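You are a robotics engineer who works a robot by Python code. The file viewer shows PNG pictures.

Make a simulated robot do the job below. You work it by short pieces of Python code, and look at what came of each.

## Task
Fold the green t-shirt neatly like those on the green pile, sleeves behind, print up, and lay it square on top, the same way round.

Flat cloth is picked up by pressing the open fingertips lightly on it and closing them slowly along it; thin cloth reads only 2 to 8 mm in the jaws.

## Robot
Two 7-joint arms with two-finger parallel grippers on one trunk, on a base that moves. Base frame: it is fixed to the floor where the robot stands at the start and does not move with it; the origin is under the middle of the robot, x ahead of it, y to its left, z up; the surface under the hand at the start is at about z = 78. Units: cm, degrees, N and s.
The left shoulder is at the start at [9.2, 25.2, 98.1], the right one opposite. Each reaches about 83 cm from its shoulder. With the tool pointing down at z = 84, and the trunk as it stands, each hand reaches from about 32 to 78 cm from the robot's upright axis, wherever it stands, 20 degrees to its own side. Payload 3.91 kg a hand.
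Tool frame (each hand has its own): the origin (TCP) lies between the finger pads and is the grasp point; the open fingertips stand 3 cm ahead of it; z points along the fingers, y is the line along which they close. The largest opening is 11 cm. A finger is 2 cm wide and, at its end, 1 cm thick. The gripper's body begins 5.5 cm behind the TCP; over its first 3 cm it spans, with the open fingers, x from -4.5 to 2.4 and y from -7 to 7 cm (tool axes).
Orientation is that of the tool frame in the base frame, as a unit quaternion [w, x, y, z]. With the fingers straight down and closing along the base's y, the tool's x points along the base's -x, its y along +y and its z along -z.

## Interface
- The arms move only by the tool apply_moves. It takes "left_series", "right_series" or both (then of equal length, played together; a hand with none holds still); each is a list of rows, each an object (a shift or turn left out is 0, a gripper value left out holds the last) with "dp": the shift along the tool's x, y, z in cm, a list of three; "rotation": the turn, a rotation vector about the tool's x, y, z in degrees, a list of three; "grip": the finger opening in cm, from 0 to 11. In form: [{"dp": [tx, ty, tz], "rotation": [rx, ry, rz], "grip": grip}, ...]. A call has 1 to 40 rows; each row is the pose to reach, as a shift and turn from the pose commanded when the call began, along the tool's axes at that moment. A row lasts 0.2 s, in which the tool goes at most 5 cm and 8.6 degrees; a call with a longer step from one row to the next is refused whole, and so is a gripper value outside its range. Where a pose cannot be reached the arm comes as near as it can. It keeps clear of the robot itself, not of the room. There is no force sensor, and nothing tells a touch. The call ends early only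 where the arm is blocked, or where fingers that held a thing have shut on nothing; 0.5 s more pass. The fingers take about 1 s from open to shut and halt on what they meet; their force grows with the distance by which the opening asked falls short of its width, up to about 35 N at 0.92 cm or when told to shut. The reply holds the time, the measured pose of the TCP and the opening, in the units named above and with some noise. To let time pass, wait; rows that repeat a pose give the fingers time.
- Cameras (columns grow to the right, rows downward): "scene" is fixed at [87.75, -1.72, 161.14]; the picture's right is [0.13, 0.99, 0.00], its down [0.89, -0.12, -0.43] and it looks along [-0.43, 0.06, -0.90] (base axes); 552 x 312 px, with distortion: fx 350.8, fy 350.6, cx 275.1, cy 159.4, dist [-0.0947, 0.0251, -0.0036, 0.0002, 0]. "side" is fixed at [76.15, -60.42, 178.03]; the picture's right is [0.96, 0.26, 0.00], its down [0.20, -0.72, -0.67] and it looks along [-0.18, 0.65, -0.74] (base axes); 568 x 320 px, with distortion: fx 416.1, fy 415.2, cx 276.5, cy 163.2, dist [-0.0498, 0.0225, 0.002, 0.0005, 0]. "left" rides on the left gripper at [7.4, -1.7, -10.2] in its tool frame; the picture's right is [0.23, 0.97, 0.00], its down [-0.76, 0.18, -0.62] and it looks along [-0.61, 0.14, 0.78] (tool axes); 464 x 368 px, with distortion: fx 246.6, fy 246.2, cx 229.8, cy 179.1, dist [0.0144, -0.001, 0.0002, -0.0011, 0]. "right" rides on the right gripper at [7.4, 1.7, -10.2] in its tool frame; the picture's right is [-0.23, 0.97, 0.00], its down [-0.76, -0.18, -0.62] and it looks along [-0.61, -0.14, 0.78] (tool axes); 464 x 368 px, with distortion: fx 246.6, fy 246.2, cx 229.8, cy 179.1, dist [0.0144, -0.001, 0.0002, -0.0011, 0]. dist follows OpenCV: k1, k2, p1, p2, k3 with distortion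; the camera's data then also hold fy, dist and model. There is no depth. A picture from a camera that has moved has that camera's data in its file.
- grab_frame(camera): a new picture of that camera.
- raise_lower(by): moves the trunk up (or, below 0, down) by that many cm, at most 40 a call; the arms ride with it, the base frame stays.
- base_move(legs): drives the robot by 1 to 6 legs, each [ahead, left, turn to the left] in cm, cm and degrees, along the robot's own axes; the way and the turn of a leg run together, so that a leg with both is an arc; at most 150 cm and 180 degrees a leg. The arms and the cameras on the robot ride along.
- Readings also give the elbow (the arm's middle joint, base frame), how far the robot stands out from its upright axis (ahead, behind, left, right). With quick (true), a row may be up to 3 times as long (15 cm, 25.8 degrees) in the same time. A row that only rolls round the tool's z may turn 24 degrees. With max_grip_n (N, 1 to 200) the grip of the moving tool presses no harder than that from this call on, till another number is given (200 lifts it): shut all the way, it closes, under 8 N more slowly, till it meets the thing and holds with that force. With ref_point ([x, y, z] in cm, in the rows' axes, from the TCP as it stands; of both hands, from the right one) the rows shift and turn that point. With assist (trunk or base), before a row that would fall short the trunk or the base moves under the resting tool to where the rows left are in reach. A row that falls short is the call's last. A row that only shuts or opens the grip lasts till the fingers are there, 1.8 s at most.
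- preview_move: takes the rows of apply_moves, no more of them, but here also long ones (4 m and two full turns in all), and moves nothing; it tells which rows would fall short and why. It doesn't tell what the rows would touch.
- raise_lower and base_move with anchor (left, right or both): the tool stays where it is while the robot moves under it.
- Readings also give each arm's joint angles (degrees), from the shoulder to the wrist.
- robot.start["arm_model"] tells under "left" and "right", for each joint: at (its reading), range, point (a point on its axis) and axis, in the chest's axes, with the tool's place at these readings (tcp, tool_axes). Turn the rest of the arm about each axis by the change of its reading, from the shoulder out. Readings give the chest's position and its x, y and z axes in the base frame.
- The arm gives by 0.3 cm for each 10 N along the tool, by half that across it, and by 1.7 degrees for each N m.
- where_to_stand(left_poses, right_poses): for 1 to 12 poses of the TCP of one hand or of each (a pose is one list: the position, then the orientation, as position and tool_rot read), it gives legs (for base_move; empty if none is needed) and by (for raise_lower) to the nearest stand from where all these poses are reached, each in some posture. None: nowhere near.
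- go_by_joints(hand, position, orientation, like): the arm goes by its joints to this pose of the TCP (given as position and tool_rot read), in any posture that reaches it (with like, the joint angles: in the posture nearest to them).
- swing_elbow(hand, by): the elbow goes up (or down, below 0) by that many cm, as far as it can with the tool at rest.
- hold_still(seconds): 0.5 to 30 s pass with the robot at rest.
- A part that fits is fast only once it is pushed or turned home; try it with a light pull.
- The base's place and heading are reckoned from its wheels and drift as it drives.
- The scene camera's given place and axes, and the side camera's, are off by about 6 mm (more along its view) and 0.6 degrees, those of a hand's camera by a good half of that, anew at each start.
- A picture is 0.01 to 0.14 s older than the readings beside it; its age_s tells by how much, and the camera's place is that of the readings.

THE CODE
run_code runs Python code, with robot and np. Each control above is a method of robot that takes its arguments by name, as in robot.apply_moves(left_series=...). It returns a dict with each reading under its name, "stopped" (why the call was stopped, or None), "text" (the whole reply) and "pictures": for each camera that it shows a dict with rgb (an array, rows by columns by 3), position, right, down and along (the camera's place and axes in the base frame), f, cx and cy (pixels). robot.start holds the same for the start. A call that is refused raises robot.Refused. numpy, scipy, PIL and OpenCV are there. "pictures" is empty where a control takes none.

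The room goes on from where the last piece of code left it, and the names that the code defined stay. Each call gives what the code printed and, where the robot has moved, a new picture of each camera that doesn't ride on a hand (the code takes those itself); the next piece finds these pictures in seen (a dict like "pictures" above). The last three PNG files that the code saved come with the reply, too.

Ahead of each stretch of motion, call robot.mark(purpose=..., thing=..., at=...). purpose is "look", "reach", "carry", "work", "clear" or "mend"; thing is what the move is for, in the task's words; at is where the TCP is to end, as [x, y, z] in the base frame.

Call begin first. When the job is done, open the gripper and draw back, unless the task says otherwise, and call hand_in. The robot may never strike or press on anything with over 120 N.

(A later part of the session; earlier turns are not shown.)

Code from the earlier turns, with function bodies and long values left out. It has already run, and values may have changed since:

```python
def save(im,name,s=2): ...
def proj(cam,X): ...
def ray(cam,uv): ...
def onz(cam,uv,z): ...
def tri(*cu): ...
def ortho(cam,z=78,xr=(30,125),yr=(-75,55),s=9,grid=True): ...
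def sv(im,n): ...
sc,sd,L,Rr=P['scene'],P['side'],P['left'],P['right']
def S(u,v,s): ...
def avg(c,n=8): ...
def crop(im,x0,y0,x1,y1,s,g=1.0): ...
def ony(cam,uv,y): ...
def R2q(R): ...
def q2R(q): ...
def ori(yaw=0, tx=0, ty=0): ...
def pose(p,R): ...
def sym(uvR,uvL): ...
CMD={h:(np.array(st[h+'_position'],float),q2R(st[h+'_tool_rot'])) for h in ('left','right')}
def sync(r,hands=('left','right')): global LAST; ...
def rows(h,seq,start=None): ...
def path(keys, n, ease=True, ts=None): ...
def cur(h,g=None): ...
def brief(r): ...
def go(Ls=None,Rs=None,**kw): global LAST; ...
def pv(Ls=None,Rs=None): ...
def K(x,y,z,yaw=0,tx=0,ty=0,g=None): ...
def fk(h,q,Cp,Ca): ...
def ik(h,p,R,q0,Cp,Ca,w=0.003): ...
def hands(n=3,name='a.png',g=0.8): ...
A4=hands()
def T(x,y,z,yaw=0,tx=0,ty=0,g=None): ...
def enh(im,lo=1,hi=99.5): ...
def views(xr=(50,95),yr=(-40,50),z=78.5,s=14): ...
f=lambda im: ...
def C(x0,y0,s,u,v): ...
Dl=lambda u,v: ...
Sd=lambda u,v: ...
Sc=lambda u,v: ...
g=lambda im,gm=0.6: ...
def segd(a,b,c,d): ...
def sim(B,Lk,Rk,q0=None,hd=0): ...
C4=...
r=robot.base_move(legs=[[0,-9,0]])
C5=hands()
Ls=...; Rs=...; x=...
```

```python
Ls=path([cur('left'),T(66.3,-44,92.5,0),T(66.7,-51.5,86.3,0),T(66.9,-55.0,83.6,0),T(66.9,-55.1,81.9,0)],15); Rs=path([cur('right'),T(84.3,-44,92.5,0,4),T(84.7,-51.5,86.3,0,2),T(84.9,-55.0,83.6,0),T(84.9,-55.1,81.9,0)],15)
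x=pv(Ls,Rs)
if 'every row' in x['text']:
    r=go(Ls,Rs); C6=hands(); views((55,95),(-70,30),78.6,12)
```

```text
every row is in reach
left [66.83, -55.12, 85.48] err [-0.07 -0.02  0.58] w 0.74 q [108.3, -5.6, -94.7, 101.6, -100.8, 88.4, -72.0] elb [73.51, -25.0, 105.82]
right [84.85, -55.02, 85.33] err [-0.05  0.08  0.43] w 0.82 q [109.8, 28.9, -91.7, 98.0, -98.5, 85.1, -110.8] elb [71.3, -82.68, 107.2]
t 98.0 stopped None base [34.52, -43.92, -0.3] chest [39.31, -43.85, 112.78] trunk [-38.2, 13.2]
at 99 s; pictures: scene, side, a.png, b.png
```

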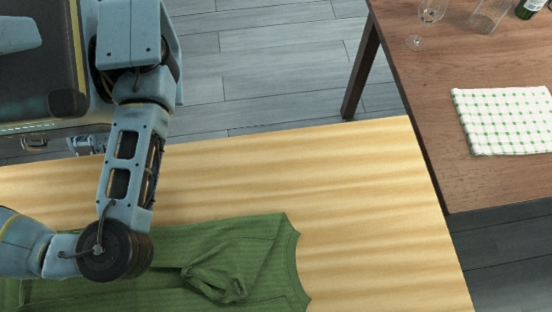

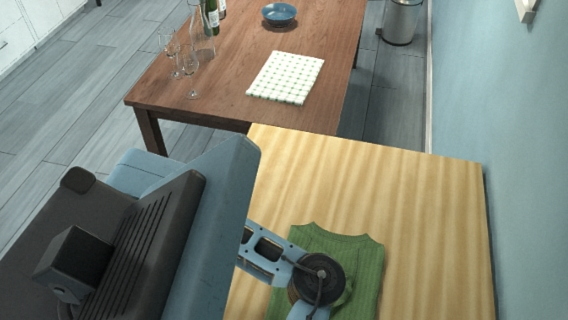

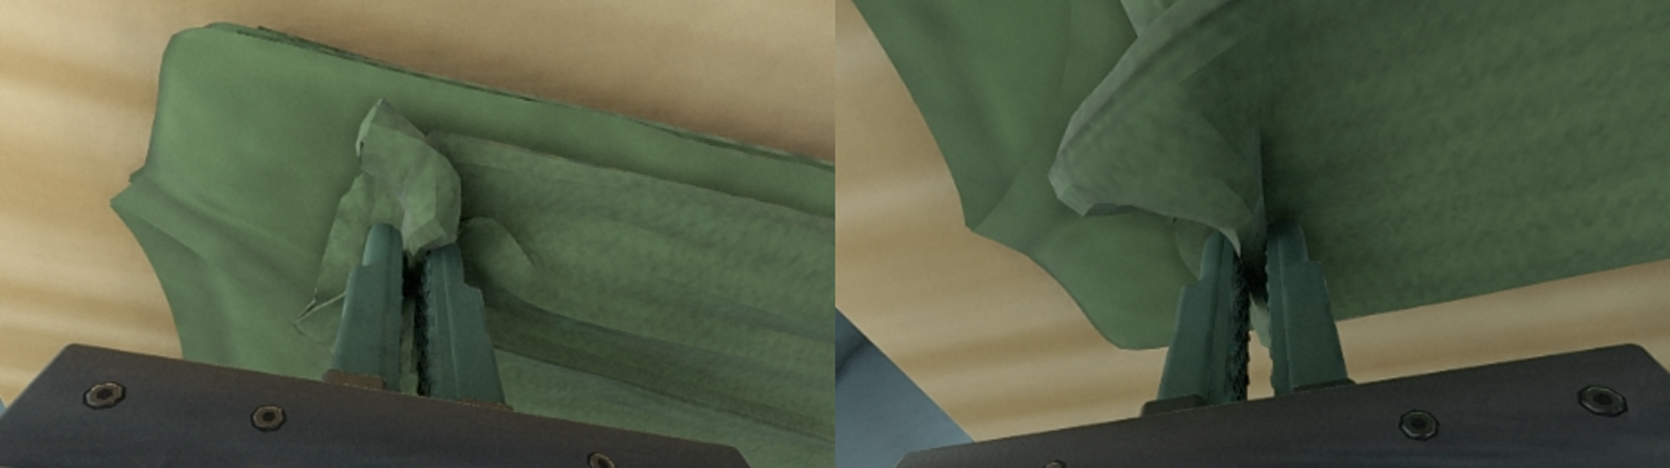

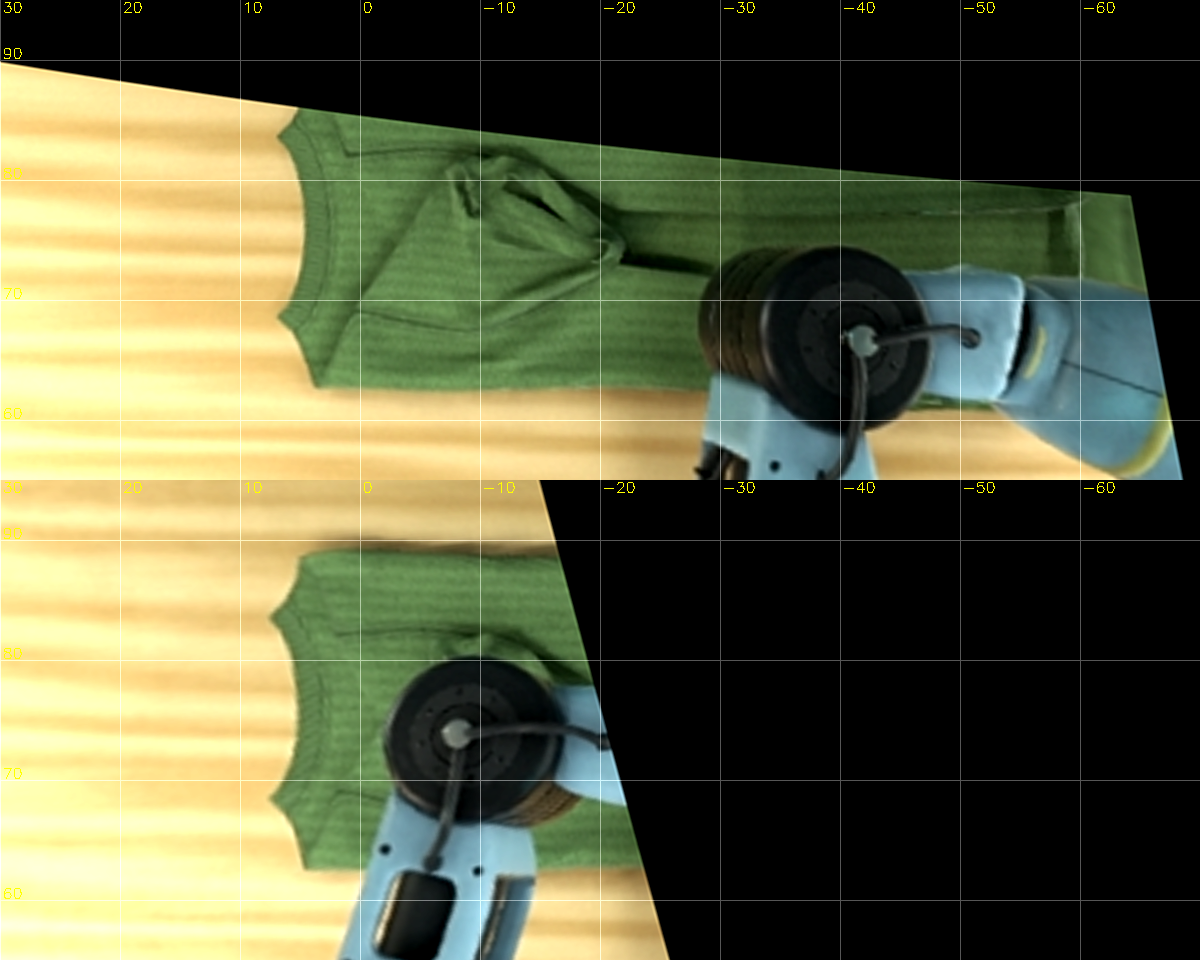

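```python
robot.mark(purpose='clear',thing='hem of the green t-shirt',at=[76,-57,92])
gs=[0.6,1.2,1.9,2.6,3.3,4.0,4.7,5.4,6.0]
ys=[-55.1-(max(g,0.8)-0.8)/2 for g in gs]
Ls=[T(66.9,y,82.3,0,g=g) for y,g in zip(ys,gs)]; Rs=[T(84.9,y,82.17,0,g=g) for y,g in zip(ys,gs)]
Ls[0]=T(66.9,ys[0],82.3,0,g=0); Rs[0]=T(84.9,ys[0],82.17,0,g=0)
up=[(-57.8,82.5),(-57.8,83.6),(-57.6,85.6),(-57,88),(-56,90),(-55.5,91)]
Ls+=[T(66.9,y,z,0,g=6) for y,z in up]; Rs+=[T(84.9,y,z,0,g=6) for y,z in up]
r=go(Ls,Rs); C7=hands()
sv(np.hstack([ortho(C7['left'],82.4,(55,95),(-72,-35),18),ortho(C7['right'],82.4,(55,95),(-72,-35),18)]),'c.png')
```

```text
left [66.84, -55.51, 94.0] err [-0.06 -0.01  0.  ] w 6.02 q [115.2, -6.6, -85.5, 102.4, -91.9, 95.4, -71.1] elb [73.91, -25.62, 110.21]
right [84.89, -55.49, 94.02] err [-0.01  0.01  0.02] w 6.02 q [117.9, 30.0, -87.2, 100.0, -90.1, 92.4, -110.1] elb [71.4, -83.3, 111.7]
t 102.7 stopped None base [34.52, -43.92, -0.3] chest [39.45, -43.92, 112.75] trunk [-38.2, 13.2]
at 103 s; pictures: scene, side, a.png, c.png
```

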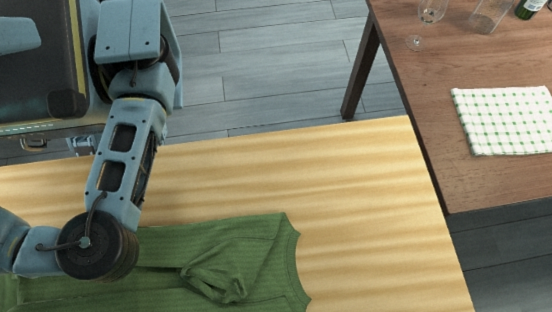

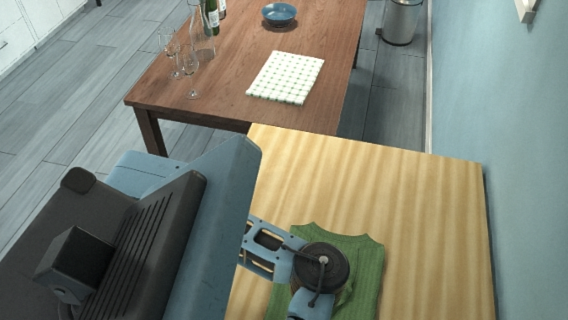

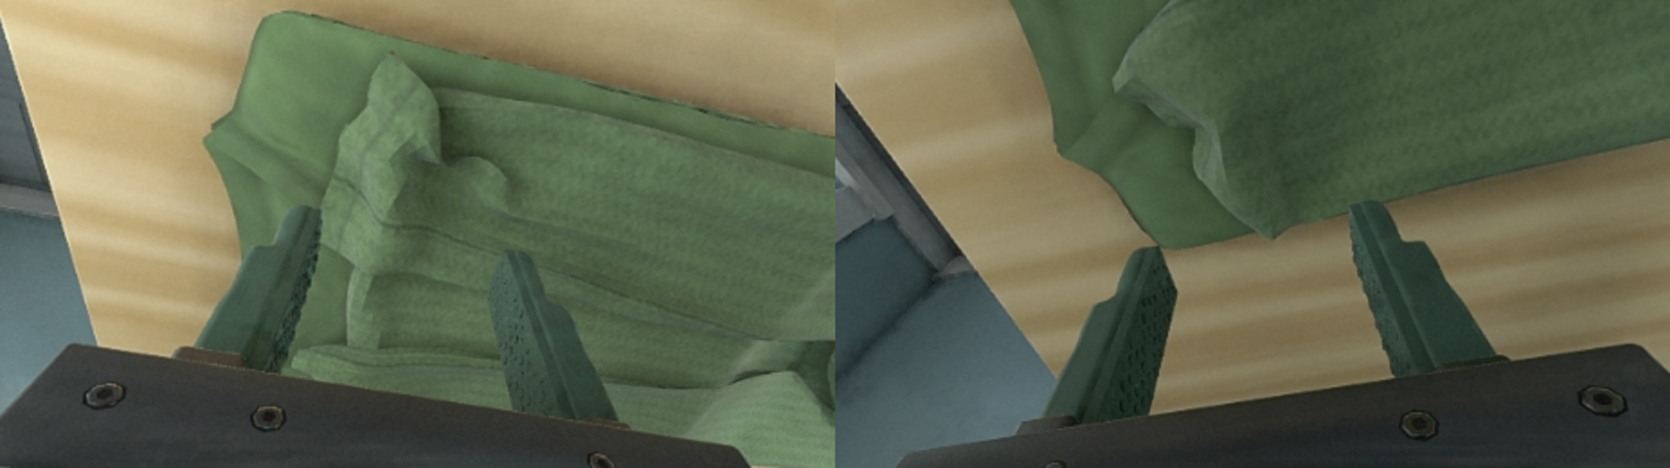

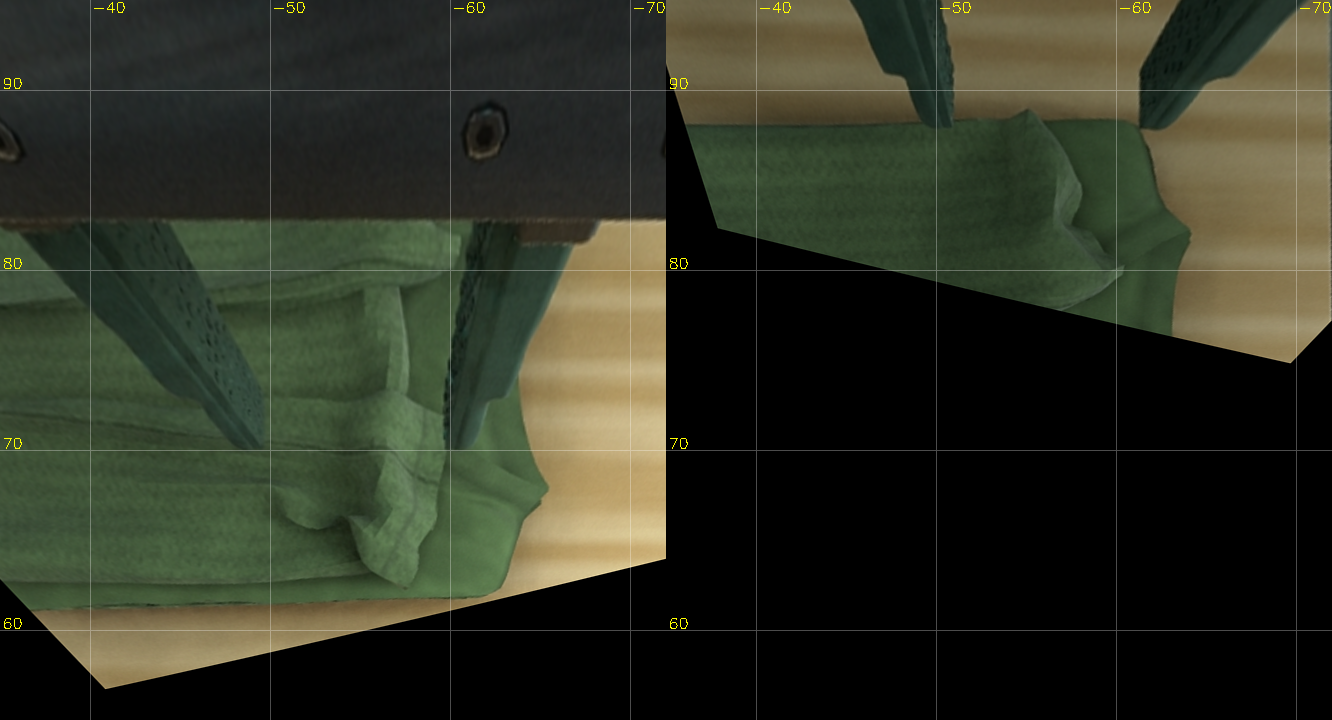

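```python
b=avg('scene',10); c=avg('right',6); d=avg('left',6)
f=lambda im,k=1.7: np.clip((im.astype(float)-22)*k,0,255).astype(np.uint8)
sv(f(crop(d['rgb'],130,10,320,235,5)),'a.png')
sv(f(crop(c['rgb'],110,0,300,150,6),2.1),'b.png')
sv(f(crop(b['rgb'],0,220,200,312,6)),'c.png')
```

```text
at 103 s; pictures: a.png, b.png, c.png
```

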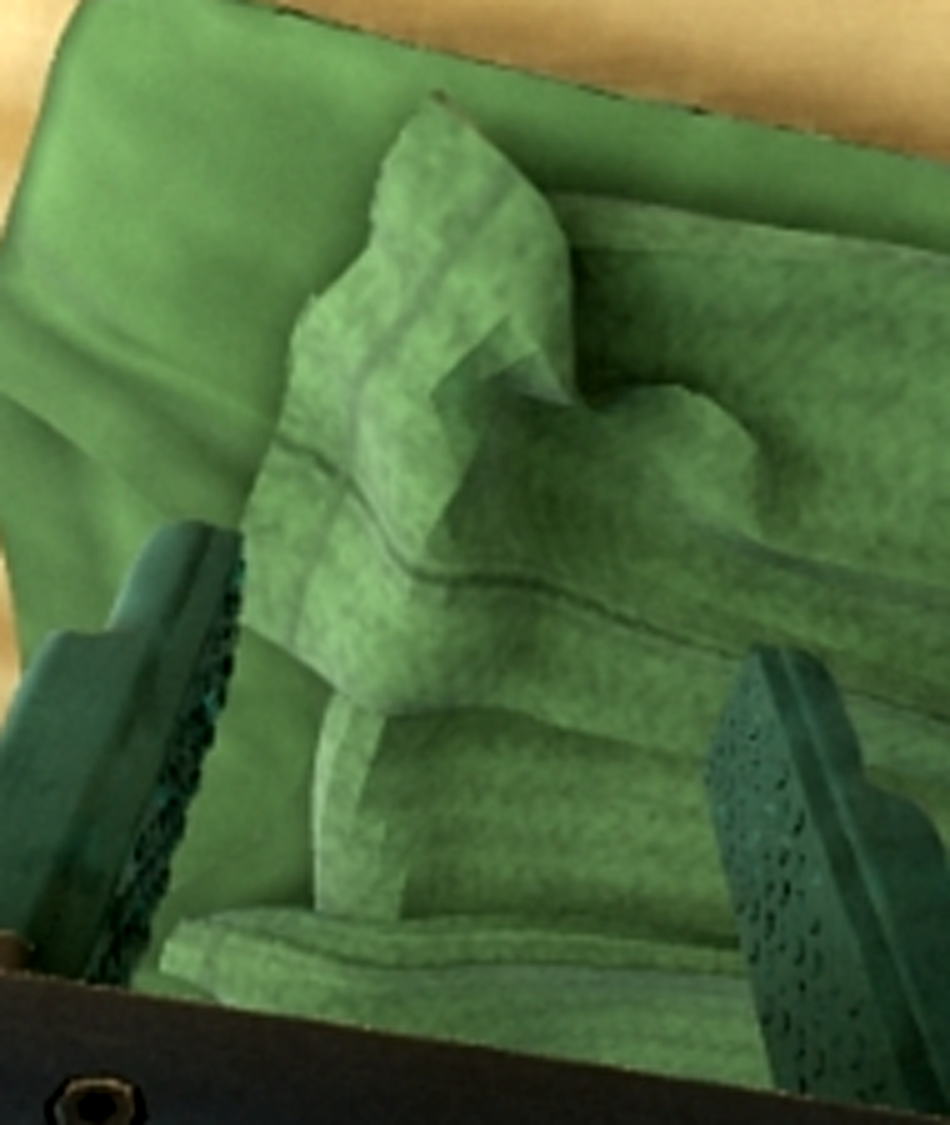

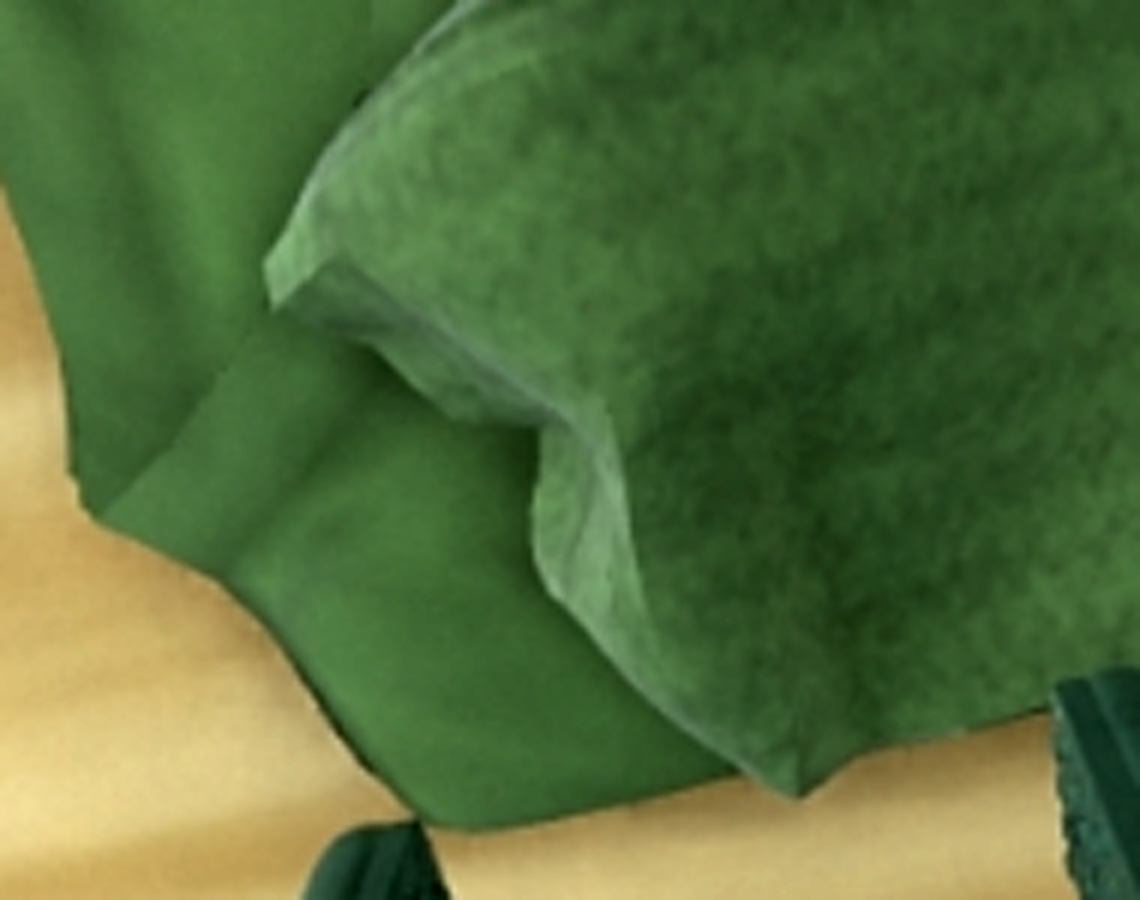

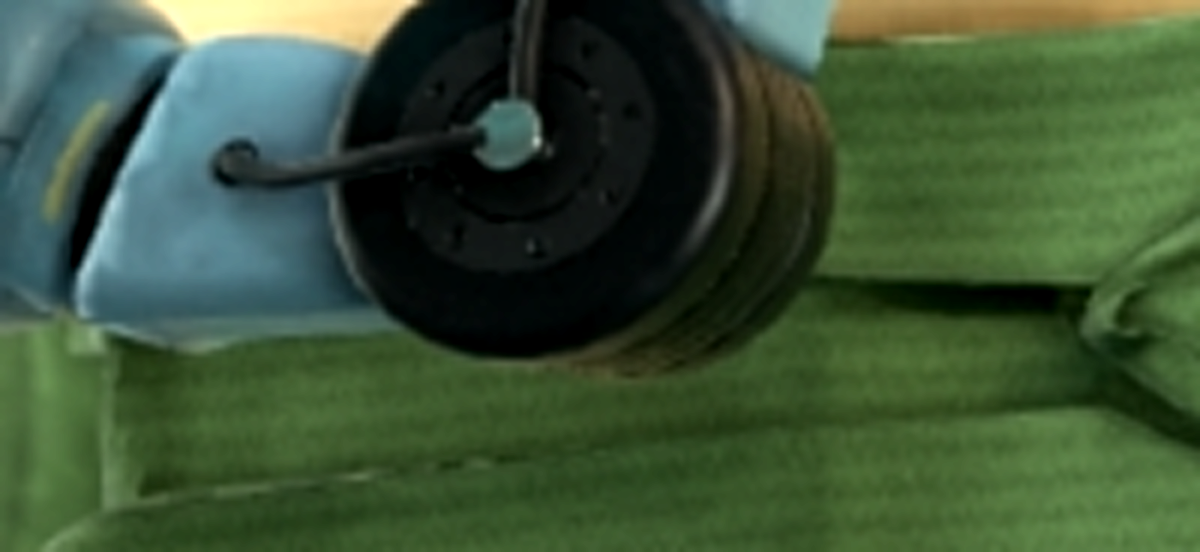

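```python
print('far flap tip',tri((d,C(130,10,5,165,960)),(c,C(110,0,6,270,290))))
print('flap edge/ridge',tri((d,C(130,10,5,390,915)),(b,C(0,220,6,135,500))))
print('pile neck pt far, near',onz(c,C(110,0,6,90,510),81.3).round(1),onz(d,S(204,143,1.8),81.3).round(1))
for nm,uv in dict(crest=(425,575),seam_hem=(280,440),corner=(245,630),pleat=(437,95),midcrest=(365,800),midfoot=(315,800)).items():
    print(nm,[onz(d,C(130,10,5,*uv),z).round(1)[:2] for z in (82.5,84.5)])
for nm,uv in dict(crest=(610,430),foot=(540,540),corner=(800,795),foot2=(450,415)).items():
    print(nm,[onz(c,C(110,0,6,*uv),z).round(1)[:2] for z in (82.5,84.5)])
```

```text
far flap tip (array([ 79.93, -60.08,  83.91]), [0.16, 0.16])
flap edge/ridge (array([ 77.94, -55.53,  83.52]), [0.07, 0.07])
pile neck pt far, near [ 82.4 -64.6  81.3] [ 68.4 -65.8  81.3]
crest [array([ 70.1, -56.2]), array([ 69.1, -56.3])]
seam_hem [array([ 68.1, -59.2]), array([ 67.3, -59. ])]
corner [array([ 72. , -59.5]), array([ 70.9, -59.3])]
pleat [array([ 62.3, -57.5]), array([ 62.1, -57.5])]
midcrest [array([ 75.6, -56.5]), array([ 74.1, -56.6])]
midfoot [array([ 75.8, -57.6]), array([ 74.3, -57.5])]
crest [array([ 82.7, -56.5]), array([ 82.3, -56.2])]
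foot [array([ 84. , -57.9]), array([ 83.4, -57.5])]
corner [array([ 88.9, -55.1]), array([ 87.8, -54.9])]
foot2 [array([ 82.1, -58.6]), array([ 81.6, -58.1])]
at 103 s; pictures: none, as the robot has not moved
```

```python
print('grasp'); 
for B in [(34,-2),(34,2),(33,5)]:
    print(B); qq=sim(B,[T(65,-2,88,60,0,-25),T(65.3,1,79,90,0,-50),T(66.8,-6,90,90,0,-38),T(66.8,-17,107,90,0,-20)],[T(87,-5,88,-60,0,-10),T(86.4,1,78.5,-90,0,-25),T(84.9,-6,90,-90,0,-10),T(84.9,-17,107,-90,0,10)])
print('release')
for B,hd in [((34,-43),0),((32.5,-43),-8),((32,-43),-12)]:
    print(B,hd); sim(B,[T(66.6,-41,107,90,0,-15),T(66.5,-52,95,90,0,-5),T(66.5,-59.5,86,90,0,8)],[T(84.7,-41,107,-90,0,15),T(84.6,-52,95,-90,0,32),T(84.6,-59.5,86,-90,0,45)],q0=dict(qq),hd=hd)
```

```text
grasp
(34, -2)
 L [65. -1. 91.] [  93.   29.  -74.  137. -109.   83.  -18.] 0.0 | R [87. -4. 91.] [117.   9. -91.  80. -94.  98. -49.] 0.0 elbR [ 74. -29. 111.] clear 22.3
 L [65.  3. 81.] [  66.   51.  -73.  133. -115.   44.  -20.] 0.0 | R [86.  2. 81.] [ 108.  -15. -101.   50. -102.  100.  -23.] 0.0 elbR [ 72. -16. 105.] clear 21.1
 L [67. -4. 92.] [  89.   29.  -71.  134. -111.   72.    8.] 0.0 | R [85. -5. 93.] [117.  12. -88.  87. -94. 101. -15.] 0.0 elbR [ 74. -31. 111.] clear 18.2
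 L [ 67. -16. 110.] [121.  -5. -64. 103. -88.  96.  18.] 0.0 | R [ 85. -18. 110.] [125.  35. -69.  95. -77. 105. -26.] 0.0 elbR [ 69. -44. 116.] clear 18.2
(34, 2)
 L [65. -1. 91.] [  93.   21.  -75.  132. -112.   85.  -15.] 0.0 | R [87. -4. 91.] [117.  15. -91.  85. -95.  98. -50.] 0.0 elbR [ 74. -29. 111.] clear 22.3
 L [65.  3. 81.] [  65.   42.  -72.  131. -121.   49.  -15.] 0.0 | R [86.  2. 81.] [ 109.   -6. -100.   61. -103.  101.  -21.] 0.0 elbR [ 73. -17. 105.] clear 21.1
 L [67. -4. 92.] [  87.   20.  -70.  129. -115.   76.    9.] 0.0 | R [85. -5. 93.] [117.  18. -88.  92. -95. 101. -17.] 0.0 elbR [ 73. -31. 111.] clear 18.2
 L [ 67. -16. 110.] [118. -13. -61.  95. -94. 100.  17.] 0.0 | R [ 85. -18. 110.] [125.  41. -69.  96. -76. 105. -30.] 0.0 elbR [ 68. -43. 116.] clear 18.2
(33, 5)
 L [65. -1. 91.] [  94.   16.  -76.  127. -112.   85.  -15.] 0.0 | R [87. -4. 91.] [117.  19. -91.  86. -95.  97. -53.] 0.0 elbR [ 72. -28. 111.] clear 22.3
 L [65.  3. 81.] [  66.   36.  -72.  127. -123.   52.  -13.] 0.0 | R [86.  2. 81.] [ 109.   -2. -100.   65. -104.  100.  -22.] 0.0 elbR [ 72. -16. 106.] clear 21.1
 L [67. -4. 92.] [  87.   15.  -70.  124. -117.   77.    8.] 0.0 | R [85. -5. 93.] [117.  22. -88.  93. -95. 101. -20.] 0.0 elbR [ 72. -30. 111.] clear 18.2
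 L [ 67. -16. 110.] [117. -19. -60.  87. -98. 100.  13.] 0.0 | R [ 85. -18. 110.] [125.  44. -70.  94. -77. 106. -35.] 0.0 elbR [ 66. -41. 116.] clear 18.2
release
(34, -43) 0
 L [ 67. -40. 110.] [111.  14. -49. 124. -78. 113.  20.] 0.0 | R [ 85. -42. 110.] [127.  14. -72.  84. -79.  96. -16.] 0.0 elbR [ 73. -73. 117.] clear 18.2
 L [ 66. -52.  98.] [107.  -3. -71. 110. -97. 107.  19.] 0.0 | R [ 85. -54.  98.] [105.  41. -69. 104. -81.  76. -30.] 0.0 elbR [ 67. -88. 107.] clear 18.2
 L [ 66. -60.  89.] [ 104.  -20.  -85.   84. -103.  106.   13.] 0.0 | R [ 85. -62.  88.] [ 87.  54. -65. 101. -72.  63. -56.] 0.0 elbR [ 60. -94. 102.] clear 18.2
(32.5, -43) -8
 L [ 67. -40. 110.] [110.  22. -45. 128. -76. 113.  24.] 0.0 | R [ 85. -42. 110.] [128.   1. -73.  69. -80.  96. -26.] 0.0 elbR [ 68. -71. 118.] clear 18.2
 L [ 66. -52.  98.] [105.   6. -69. 115. -97. 109.  23.] 0.0 | R [ 85. -54.  98.] [107.  27. -70.  91. -81.  79. -37.] 0.0 elbR [ 64. -86. 106.] clear 18.2
 L [ 66. -60.  89.] [ 103.  -11.  -83.   89. -103.  108.   17.] 0.0 | R [ 85. -62.  88.] [ 90.  38. -65.  88. -74.  70. -59.] 0.0 elbR [ 58. -91. 100.] clear 18.2
(32, -43) -12
 L [ 67. -40. 110.] [109.  27. -44. 131. -74. 113.  27.] 0.0 | R [ 85. -42. 110.] [129.  -6. -74.  60. -80.  96. -32.] 0.0 elbR [ 66. -69. 118.] clear 18.2
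 L [ 66. -52.  98.] [104.  10. -68. 118. -96. 109.  26.] 0.0 | R [ 85. -54.  98.] [108.  20. -71.  84. -81.  80. -40.] 0.0 elbR [ 63. -84. 107.] clear 18.2
 L [ 66. -60.  89.] [ 102.   -6.  -81.   93. -103.  108.   19.] 0.0 | R [ 85. -62.  88.] [ 92.  31. -65.  81. -75.  72. -62.] 0.0 elbR [ 57. -89.  99.] clear 18.2
at 103 s; pictures: none, as the robot has not moved
```

```python
robot.mark(purpose='reach',thing='shoulder corners of the green t-shirt',at=[76,2,81])
r=robot.base_move(legs=[[-0.8,44,0.3]]); sync(r); brief(r)
Ls=path([cur('left',6),T(63.5,-4,89,45,0,-20,g=4.5),T(65.2,1.5,84,82,0,-45,g=3.5),T(65.2,1.0,82,90,0,-50,g=3.5)],17,ts=[0,26,52,58])
Rs=path([cur('right',6),T(87.5,-8,89,-45,0,-8,g=4.5),T(86.8,0,84,-82,0,-22,g=3.5),T(86.5,0.8,82,-90,0,-25,g=3.5)],17,ts=[0,26,52,58])
x=pv(Ls+[T(65.2,1,78.8,90,0,-50),T(66.9,1,78.8,90,0,-50)],Rs+[T(86.5,.8,78.4,-90,0,-25),T(84.8,.8,78.4,-90,0,-25)])
if 'every row' in x['text']:
    r=go(Ls,Rs); D1=hands()
    sv(np.hstack([ortho(D1['left'],78.6,(55,95),(-15,15),20),ortho(D1['right'],78.6,(55,95),(-15,15),20)]),'c.png')
    views((55,95),(-70,15),78.6,14)
```

```text
left [66.28, -12.36, 93.99] err [0. 0. 0.] w 6.02 q [115.2, -6.5, -85.5, 102.3, -91.9, 95.4, -71.2] elb [72.99, 17.59, 110.2]
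right [84.32, -12.15, 93.99] err [0. 0. 0.] w 6.02 q [117.8, 30.0, -87.3, 100.0, -90.2, 92.4, -110.1] elb [71.2, -40.1, 111.59]
t 106.8 stopped None base [34.19, -1.4, 0.7] chest [38.73, -1.14, 112.75] trunk [-38.2, 13.2]
every row is in reach
left [65.23, 3.23, 83.93] err [ 0.03 -0.07  0.  ] w 3.53 q [72.1, 49.4, -74.5, 135.1, -114.1, 46.1, -14.7] elb [57.09, 47.61, 95.1]
right [86.46, 2.01, 84.75] err [-0.04 -0.06  0.03] w 3.51 q [111.7, -11.0, -99.5, 55.8, -99.9, 102.9, -22.4] elb [72.49, -16.8, 107.61]
t 110.5 stopped None base [34.2, -1.43, 0.7] chest [38.72, -1.21, 112.77] trunk [-38.2, 13.2]
at 111 s; pictures: scene, side, a.png, c.png, b.png
```

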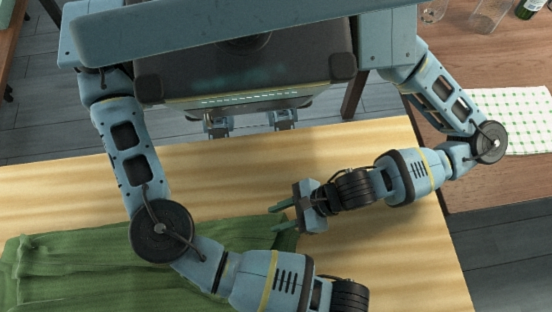

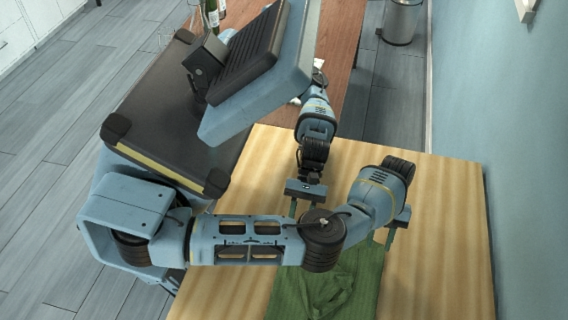

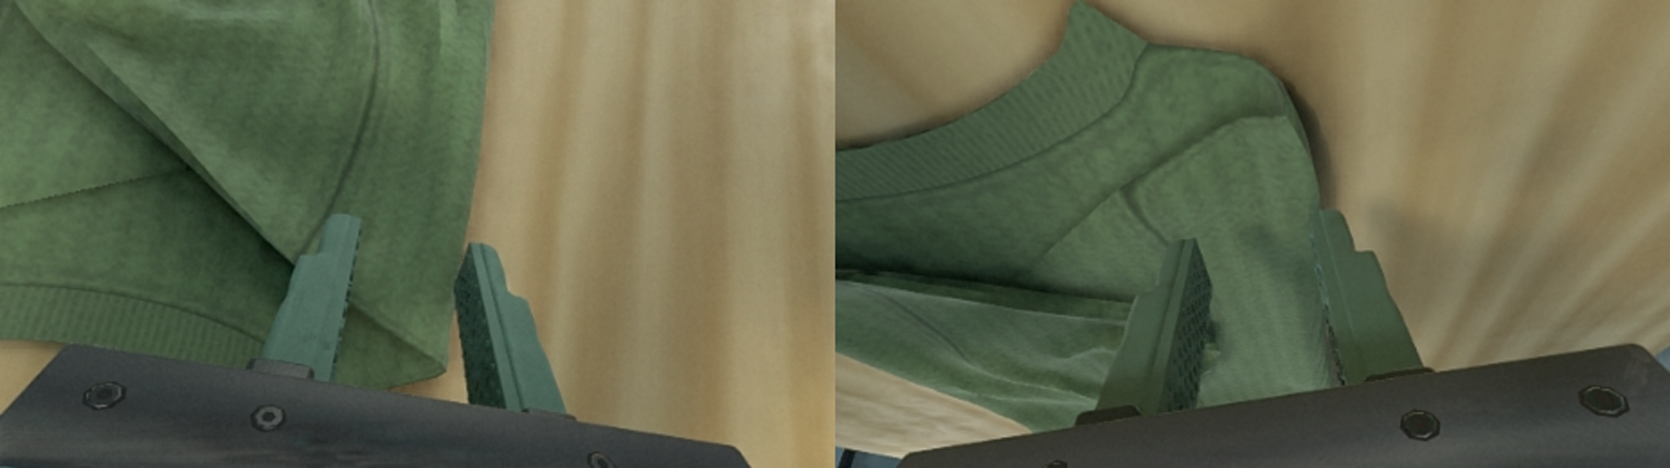

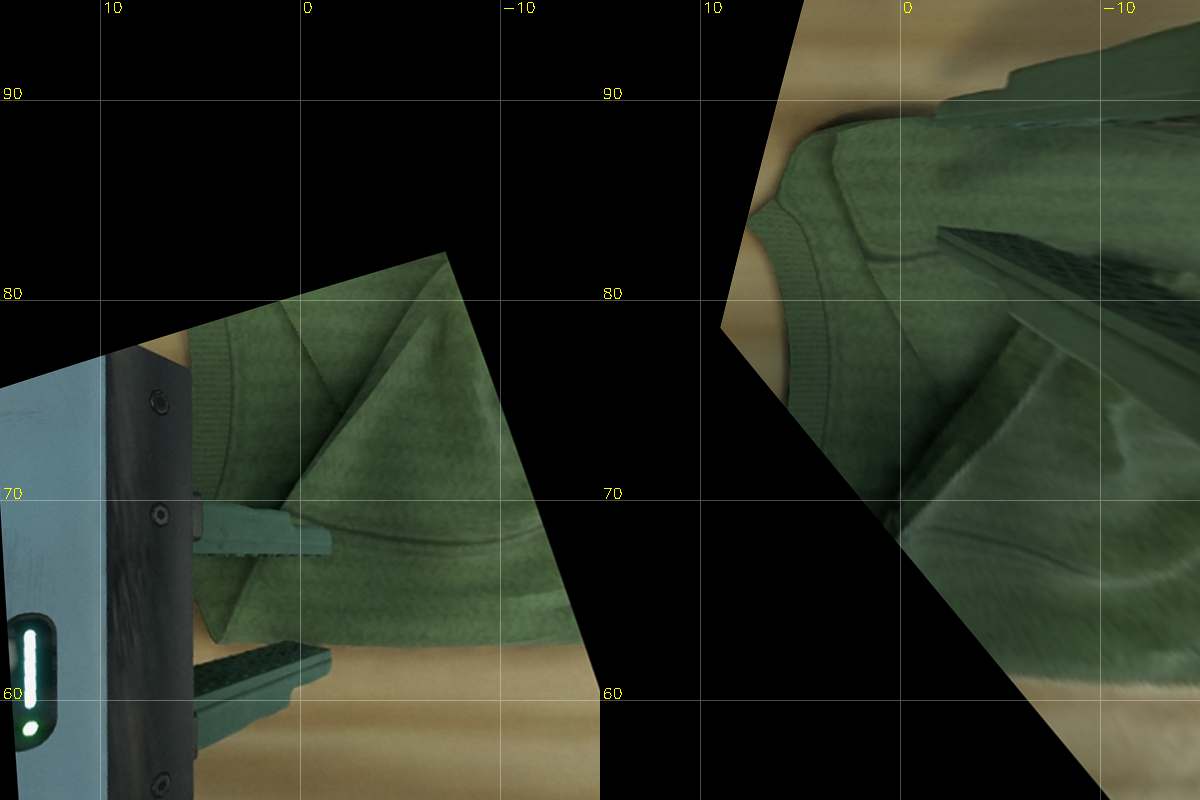

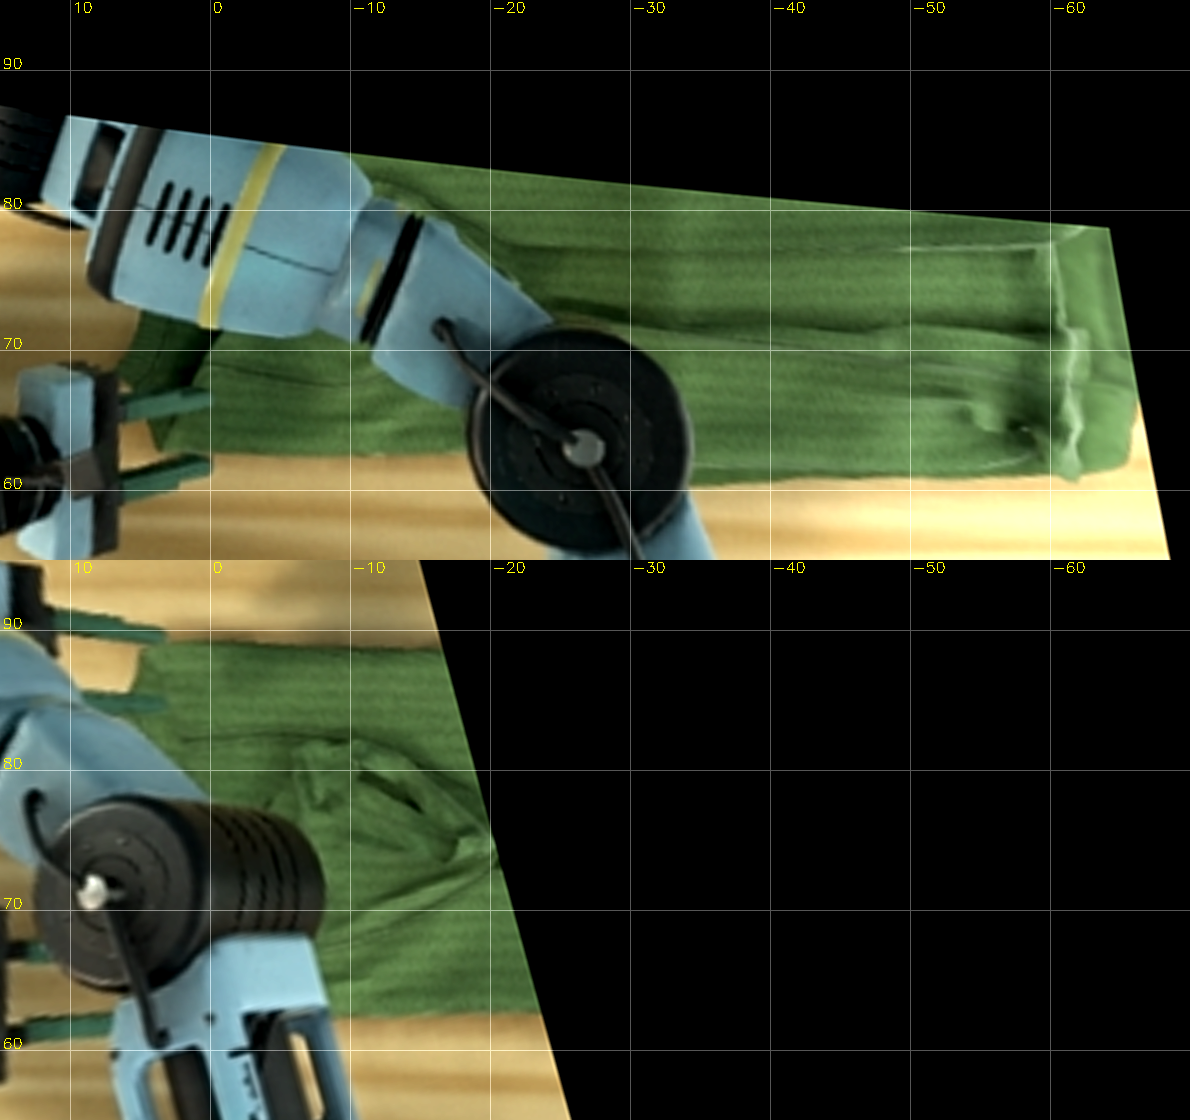

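```python
r=go(path([cur('left',3.5),T(65.5,0.7,80,90,0,-50,g=3.5),T(65.5,0.7,78.85,90,0,-50,g=3.5)],6),path([cur('right',3.5),T(86.3,0.8,79.6,-90,0,-25,g=3.5),T(86.3,0.8,78.45,-90,0,-25,g=3.5)],6))
D2=hands(); print(r['left_tool_rot'],R2q(CMD['left'][1]),r['right_tool_rot'],R2q(CMD['right'][1]))
```

```text
left [65.51, 2.87, 80.84] err [ 0.01 -0.13  0.06] w 3.51 q [70.5, 48.3, -77.5, 130.9, -115.7, 42.8, -17.9] elb [56.79, 47.1, 94.21]
right [86.29, 2.0, 81.31] err [-0.01 -0.07  0.14] w 3.51 q [108.5, -12.0, -101.5, 53.3, -101.7, 100.0, -22.9] elb [72.01, -16.32, 105.69]
t 112.0 stopped None base [34.2, -1.43, 0.7] chest [38.7, -1.22, 112.76] trunk [-38.2, 13.2]
[-0.298, -0.64, 0.641, -0.299] [-0.29883623873011983, -0.6408563820557884, 0.6408563820557887, -0.2988362387301199] [0.152, 0.689, 0.692, -0.156] [0.15304591873303092, 0.6903455270798549, 0.6903455270798547, -0.15304591873303094]
at 112 s; pictures: scene, side, a.png
```

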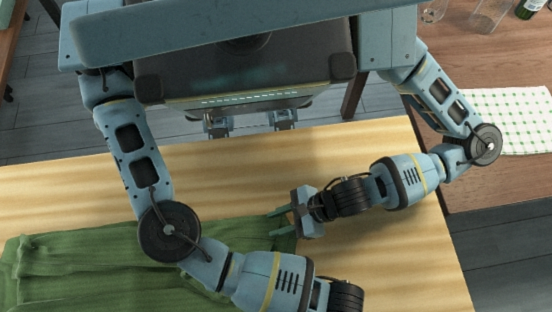

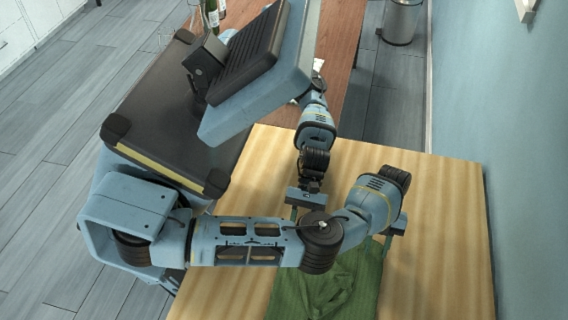

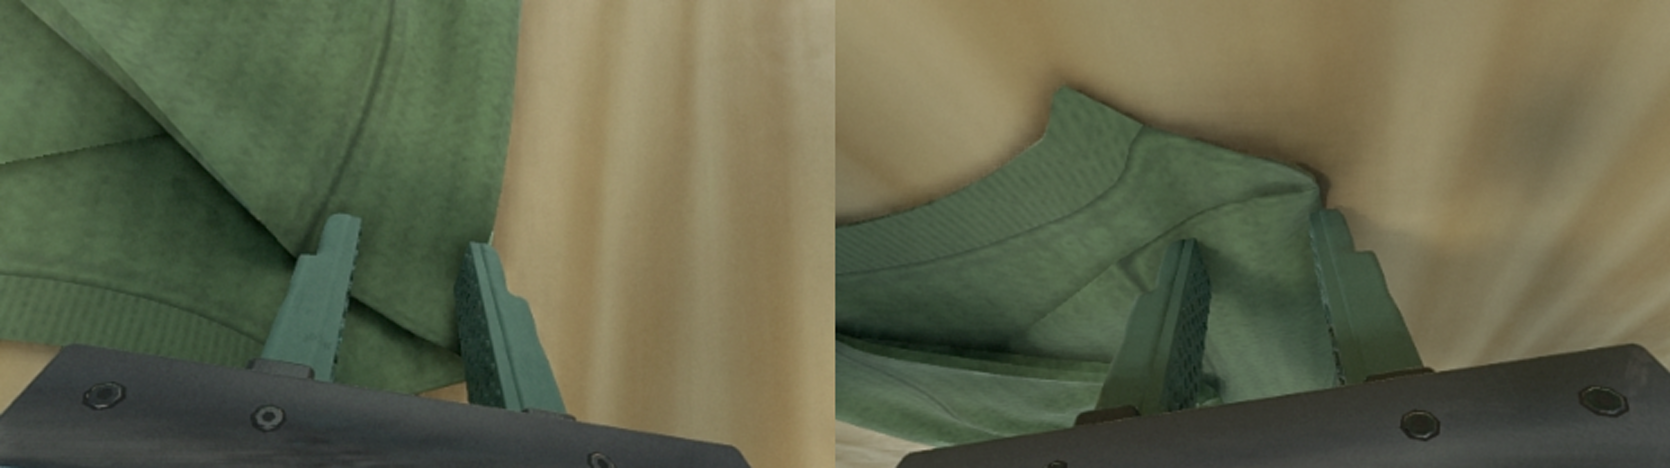

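```python
robot.mark(purpose='work',thing='pinch the shoulder corners of the green t-shirt',at=[76,2.5,81])
gs=[3.5,3.5,3.15,2.8,2.45,2.1,1.75,1.4,1.05,0.6,0,0]
sh=[(3.5-max(g,0.8))/2 for g in gs]
zl=[78.7]+[78.58]*11; zr=[78.4]+[78.33]*11
r=go([T(65.5+s,0.7,z,90,0,-50,g=g) for s,g,z in zip(sh,gs,zl)],[T(86.3-s,0.8,z,-90,0,-25,g=g) for s,g,z in zip(sh,gs,zr)])
D3=hands()
```

```text
left [66.76, 2.92, 80.71] err [-0.09 -0.08  0.2 ] w 0.63 q [71.5, 47.8, -77.2, 128.4, -112.0, 42.2, -21.0] elb [57.31, 46.88, 94.31]
right [85.04, 2.01, 81.26] err [ 0.09 -0.06  0.21] w 0.68 q [108.5, -10.6, -101.5, 58.0, -101.7, 100.4, -18.9] elb [72.19, -17.1, 105.7]
t 119.8 stopped None base [34.2, -1.43, 0.7] chest [38.68, -1.24, 112.75] trunk [-38.2, 13.2]
at 120 s; pictures: scene, side, a.png
```

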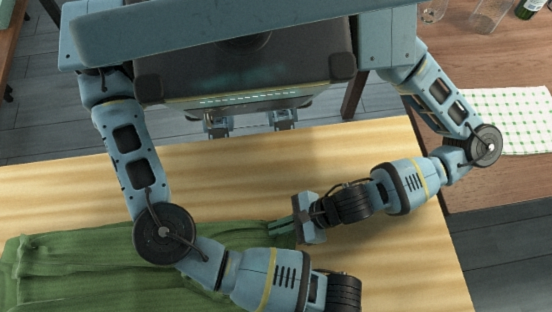

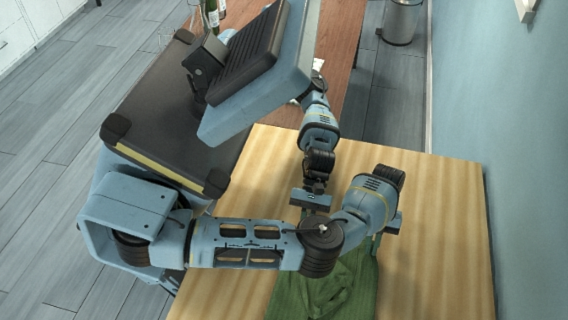

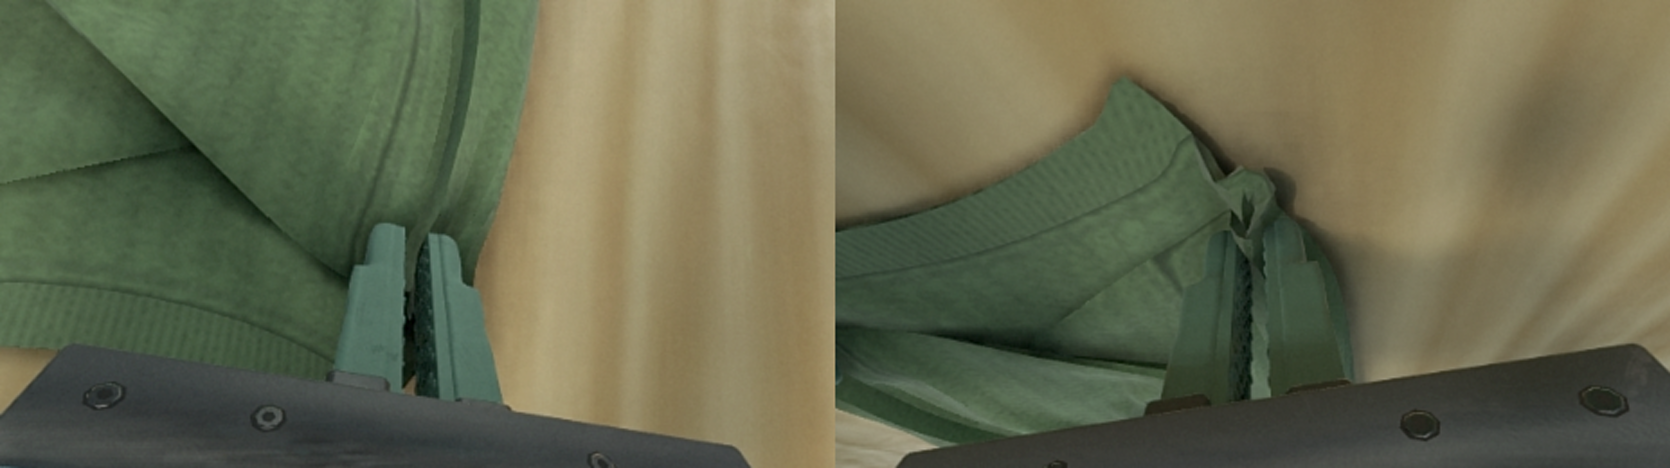

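```python
robot.mark(purpose='work',thing='fold the collar half of the green t-shirt over onto the pile',at=[75.6,-60,88])
kl=[(-1.8,84,-47),(-9,96,-35),(-17,107,-22)]; kr=[(-1.7,84,-20),(-9,96,-5),(-17,107,8)]
Ls=path([cur('left')]+[T(66.7,y,z,90,0,t) for y,z,t in kl],17,ts=[0,6,20,33.5]); Rs=path([cur('right')]+[T(85.0,y,z,-90,0,t) for y,z,t in kr],17,ts=[0,6,20,33.5])
x=pv(Ls,Rs)
if 'every row' in x['text']:
    r=go(Ls,Rs); D4=hands()
```

```text
every row is in reach
left [66.72, -15.95, 109.8] err [ 0.02 -0.07  0.02] w 0.32 q [120.9, -5.4, -64.5, 102.3, -89.2, 93.2, 17.8] elb [73.11, 18.51, 114.51]
right [85.01, -17.52, 110.01] err [ 0.01 -0.1   0.04] w 0.46 q [129.5, 37.1, -76.0, 94.6, -74.9, 102.6, -28.0] elb [68.51, -43.9, 117.88]
t 123.5 stopped None base [34.2, -1.43, 0.7] chest [38.75, -1.23, 112.73] trunk [-38.2, 13.2]
at 124 s; pictures: scene, side, a.png
```

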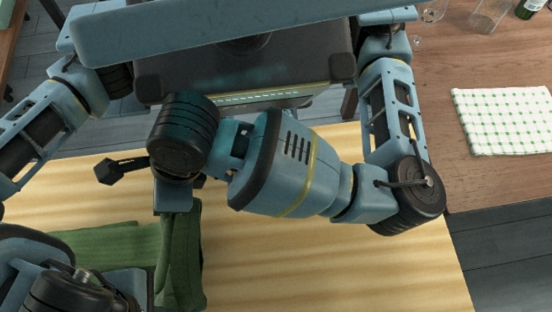

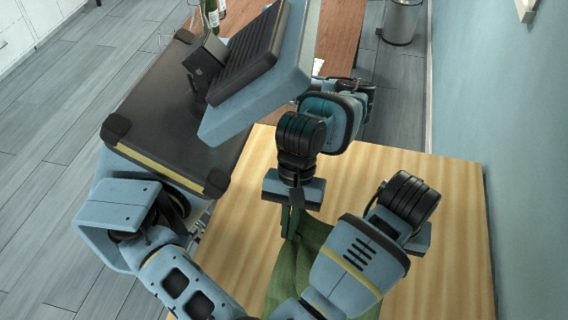

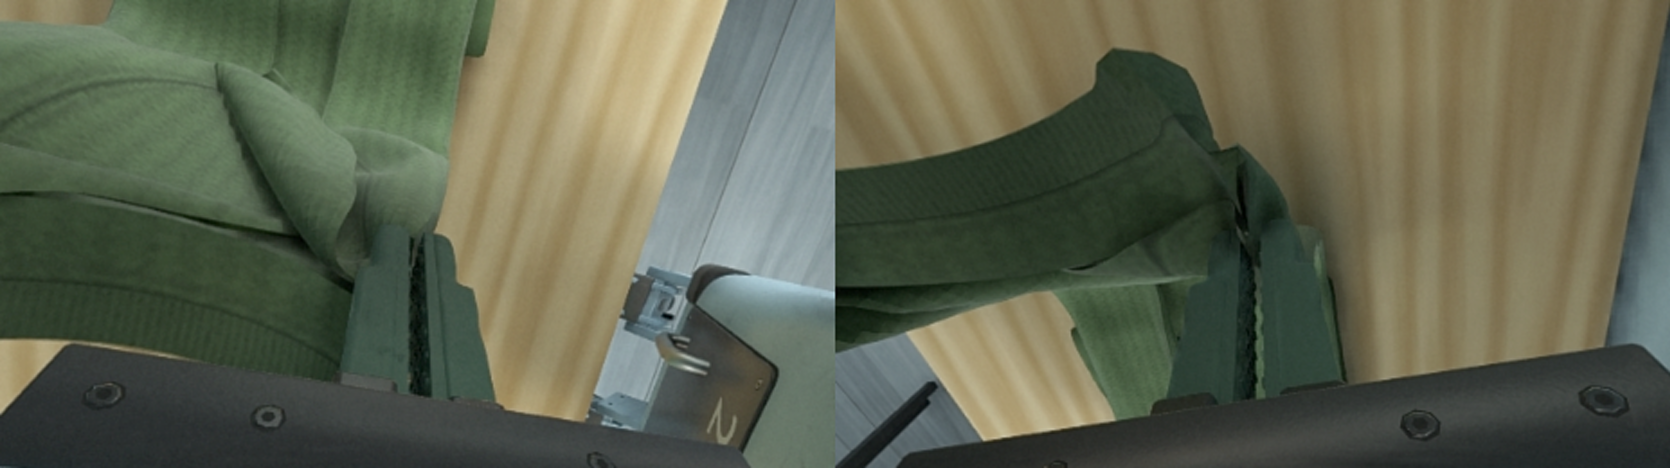

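```python
r=robot.base_move(legs=[[-0.3,-21,-0.7]]); sync(r); brief(r)
D5=hands(name='b.png')
bx,by,bh=r['robot x, y, heading']
if not r['stopped'] and min(r['left_width'],r['right_width'])>0.15:
    dx,dy=32.5-bx,-41.5-by; a_=np.radians((bh-9)/2)
    leg=[float(dx*np.cos(a_)+dy*np.sin(a_)),float(-dx*np.sin(a_)+dy*np.cos(a_)),float(-9-bh)]
    print(leg)
    r=robot.base_move(legs=[leg],anchor='both'); sync(r); brief(r); D6=hands()
```

```text
left [66.44, -37.22, 109.8] err [0. 0. 0.] w 0.32 q [120.8, -5.5, -64.4, 102.0, -88.9, 93.2, 17.7] elb [73.19, -2.91, 114.41]
right [84.74, -38.95, 109.91] err [0. 0. 0.] w 0.44 q [129.4, 37.0, -76.0, 94.6, -75.0, 102.6, -28.0] elb [68.01, -65.09, 117.89]
t 127.1 stopped None base [33.69, -22.13, -0.2] chest [38.62, -22.16, 112.73] trunk [-38.2, 13.2]
[0.36728629888706554, -19.40304359564885, -8.8]
left [66.45, -37.66, 109.78] err [0. 0. 0.] w 0.32 q [112.1, 34.4, -48.1, 133.3, -73.2, 100.1, 19.4] elb [74.21, -5.81, 110.58]
right [84.7, -39.52, 109.88] err [0. 0. 0.] w 0.44 q [132.0, -6.5, -78.0, 60.4, -79.2, 98.7, -28.4] elb [67.41, -66.21, 120.1]
t 132.5 stopped None base [32.51, -41.8, -9.3] chest [37.37, -42.55, 112.73] trunk [-38.2, 13.2]
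at 133 s; pictures: scene, side, b.png, a.png
```

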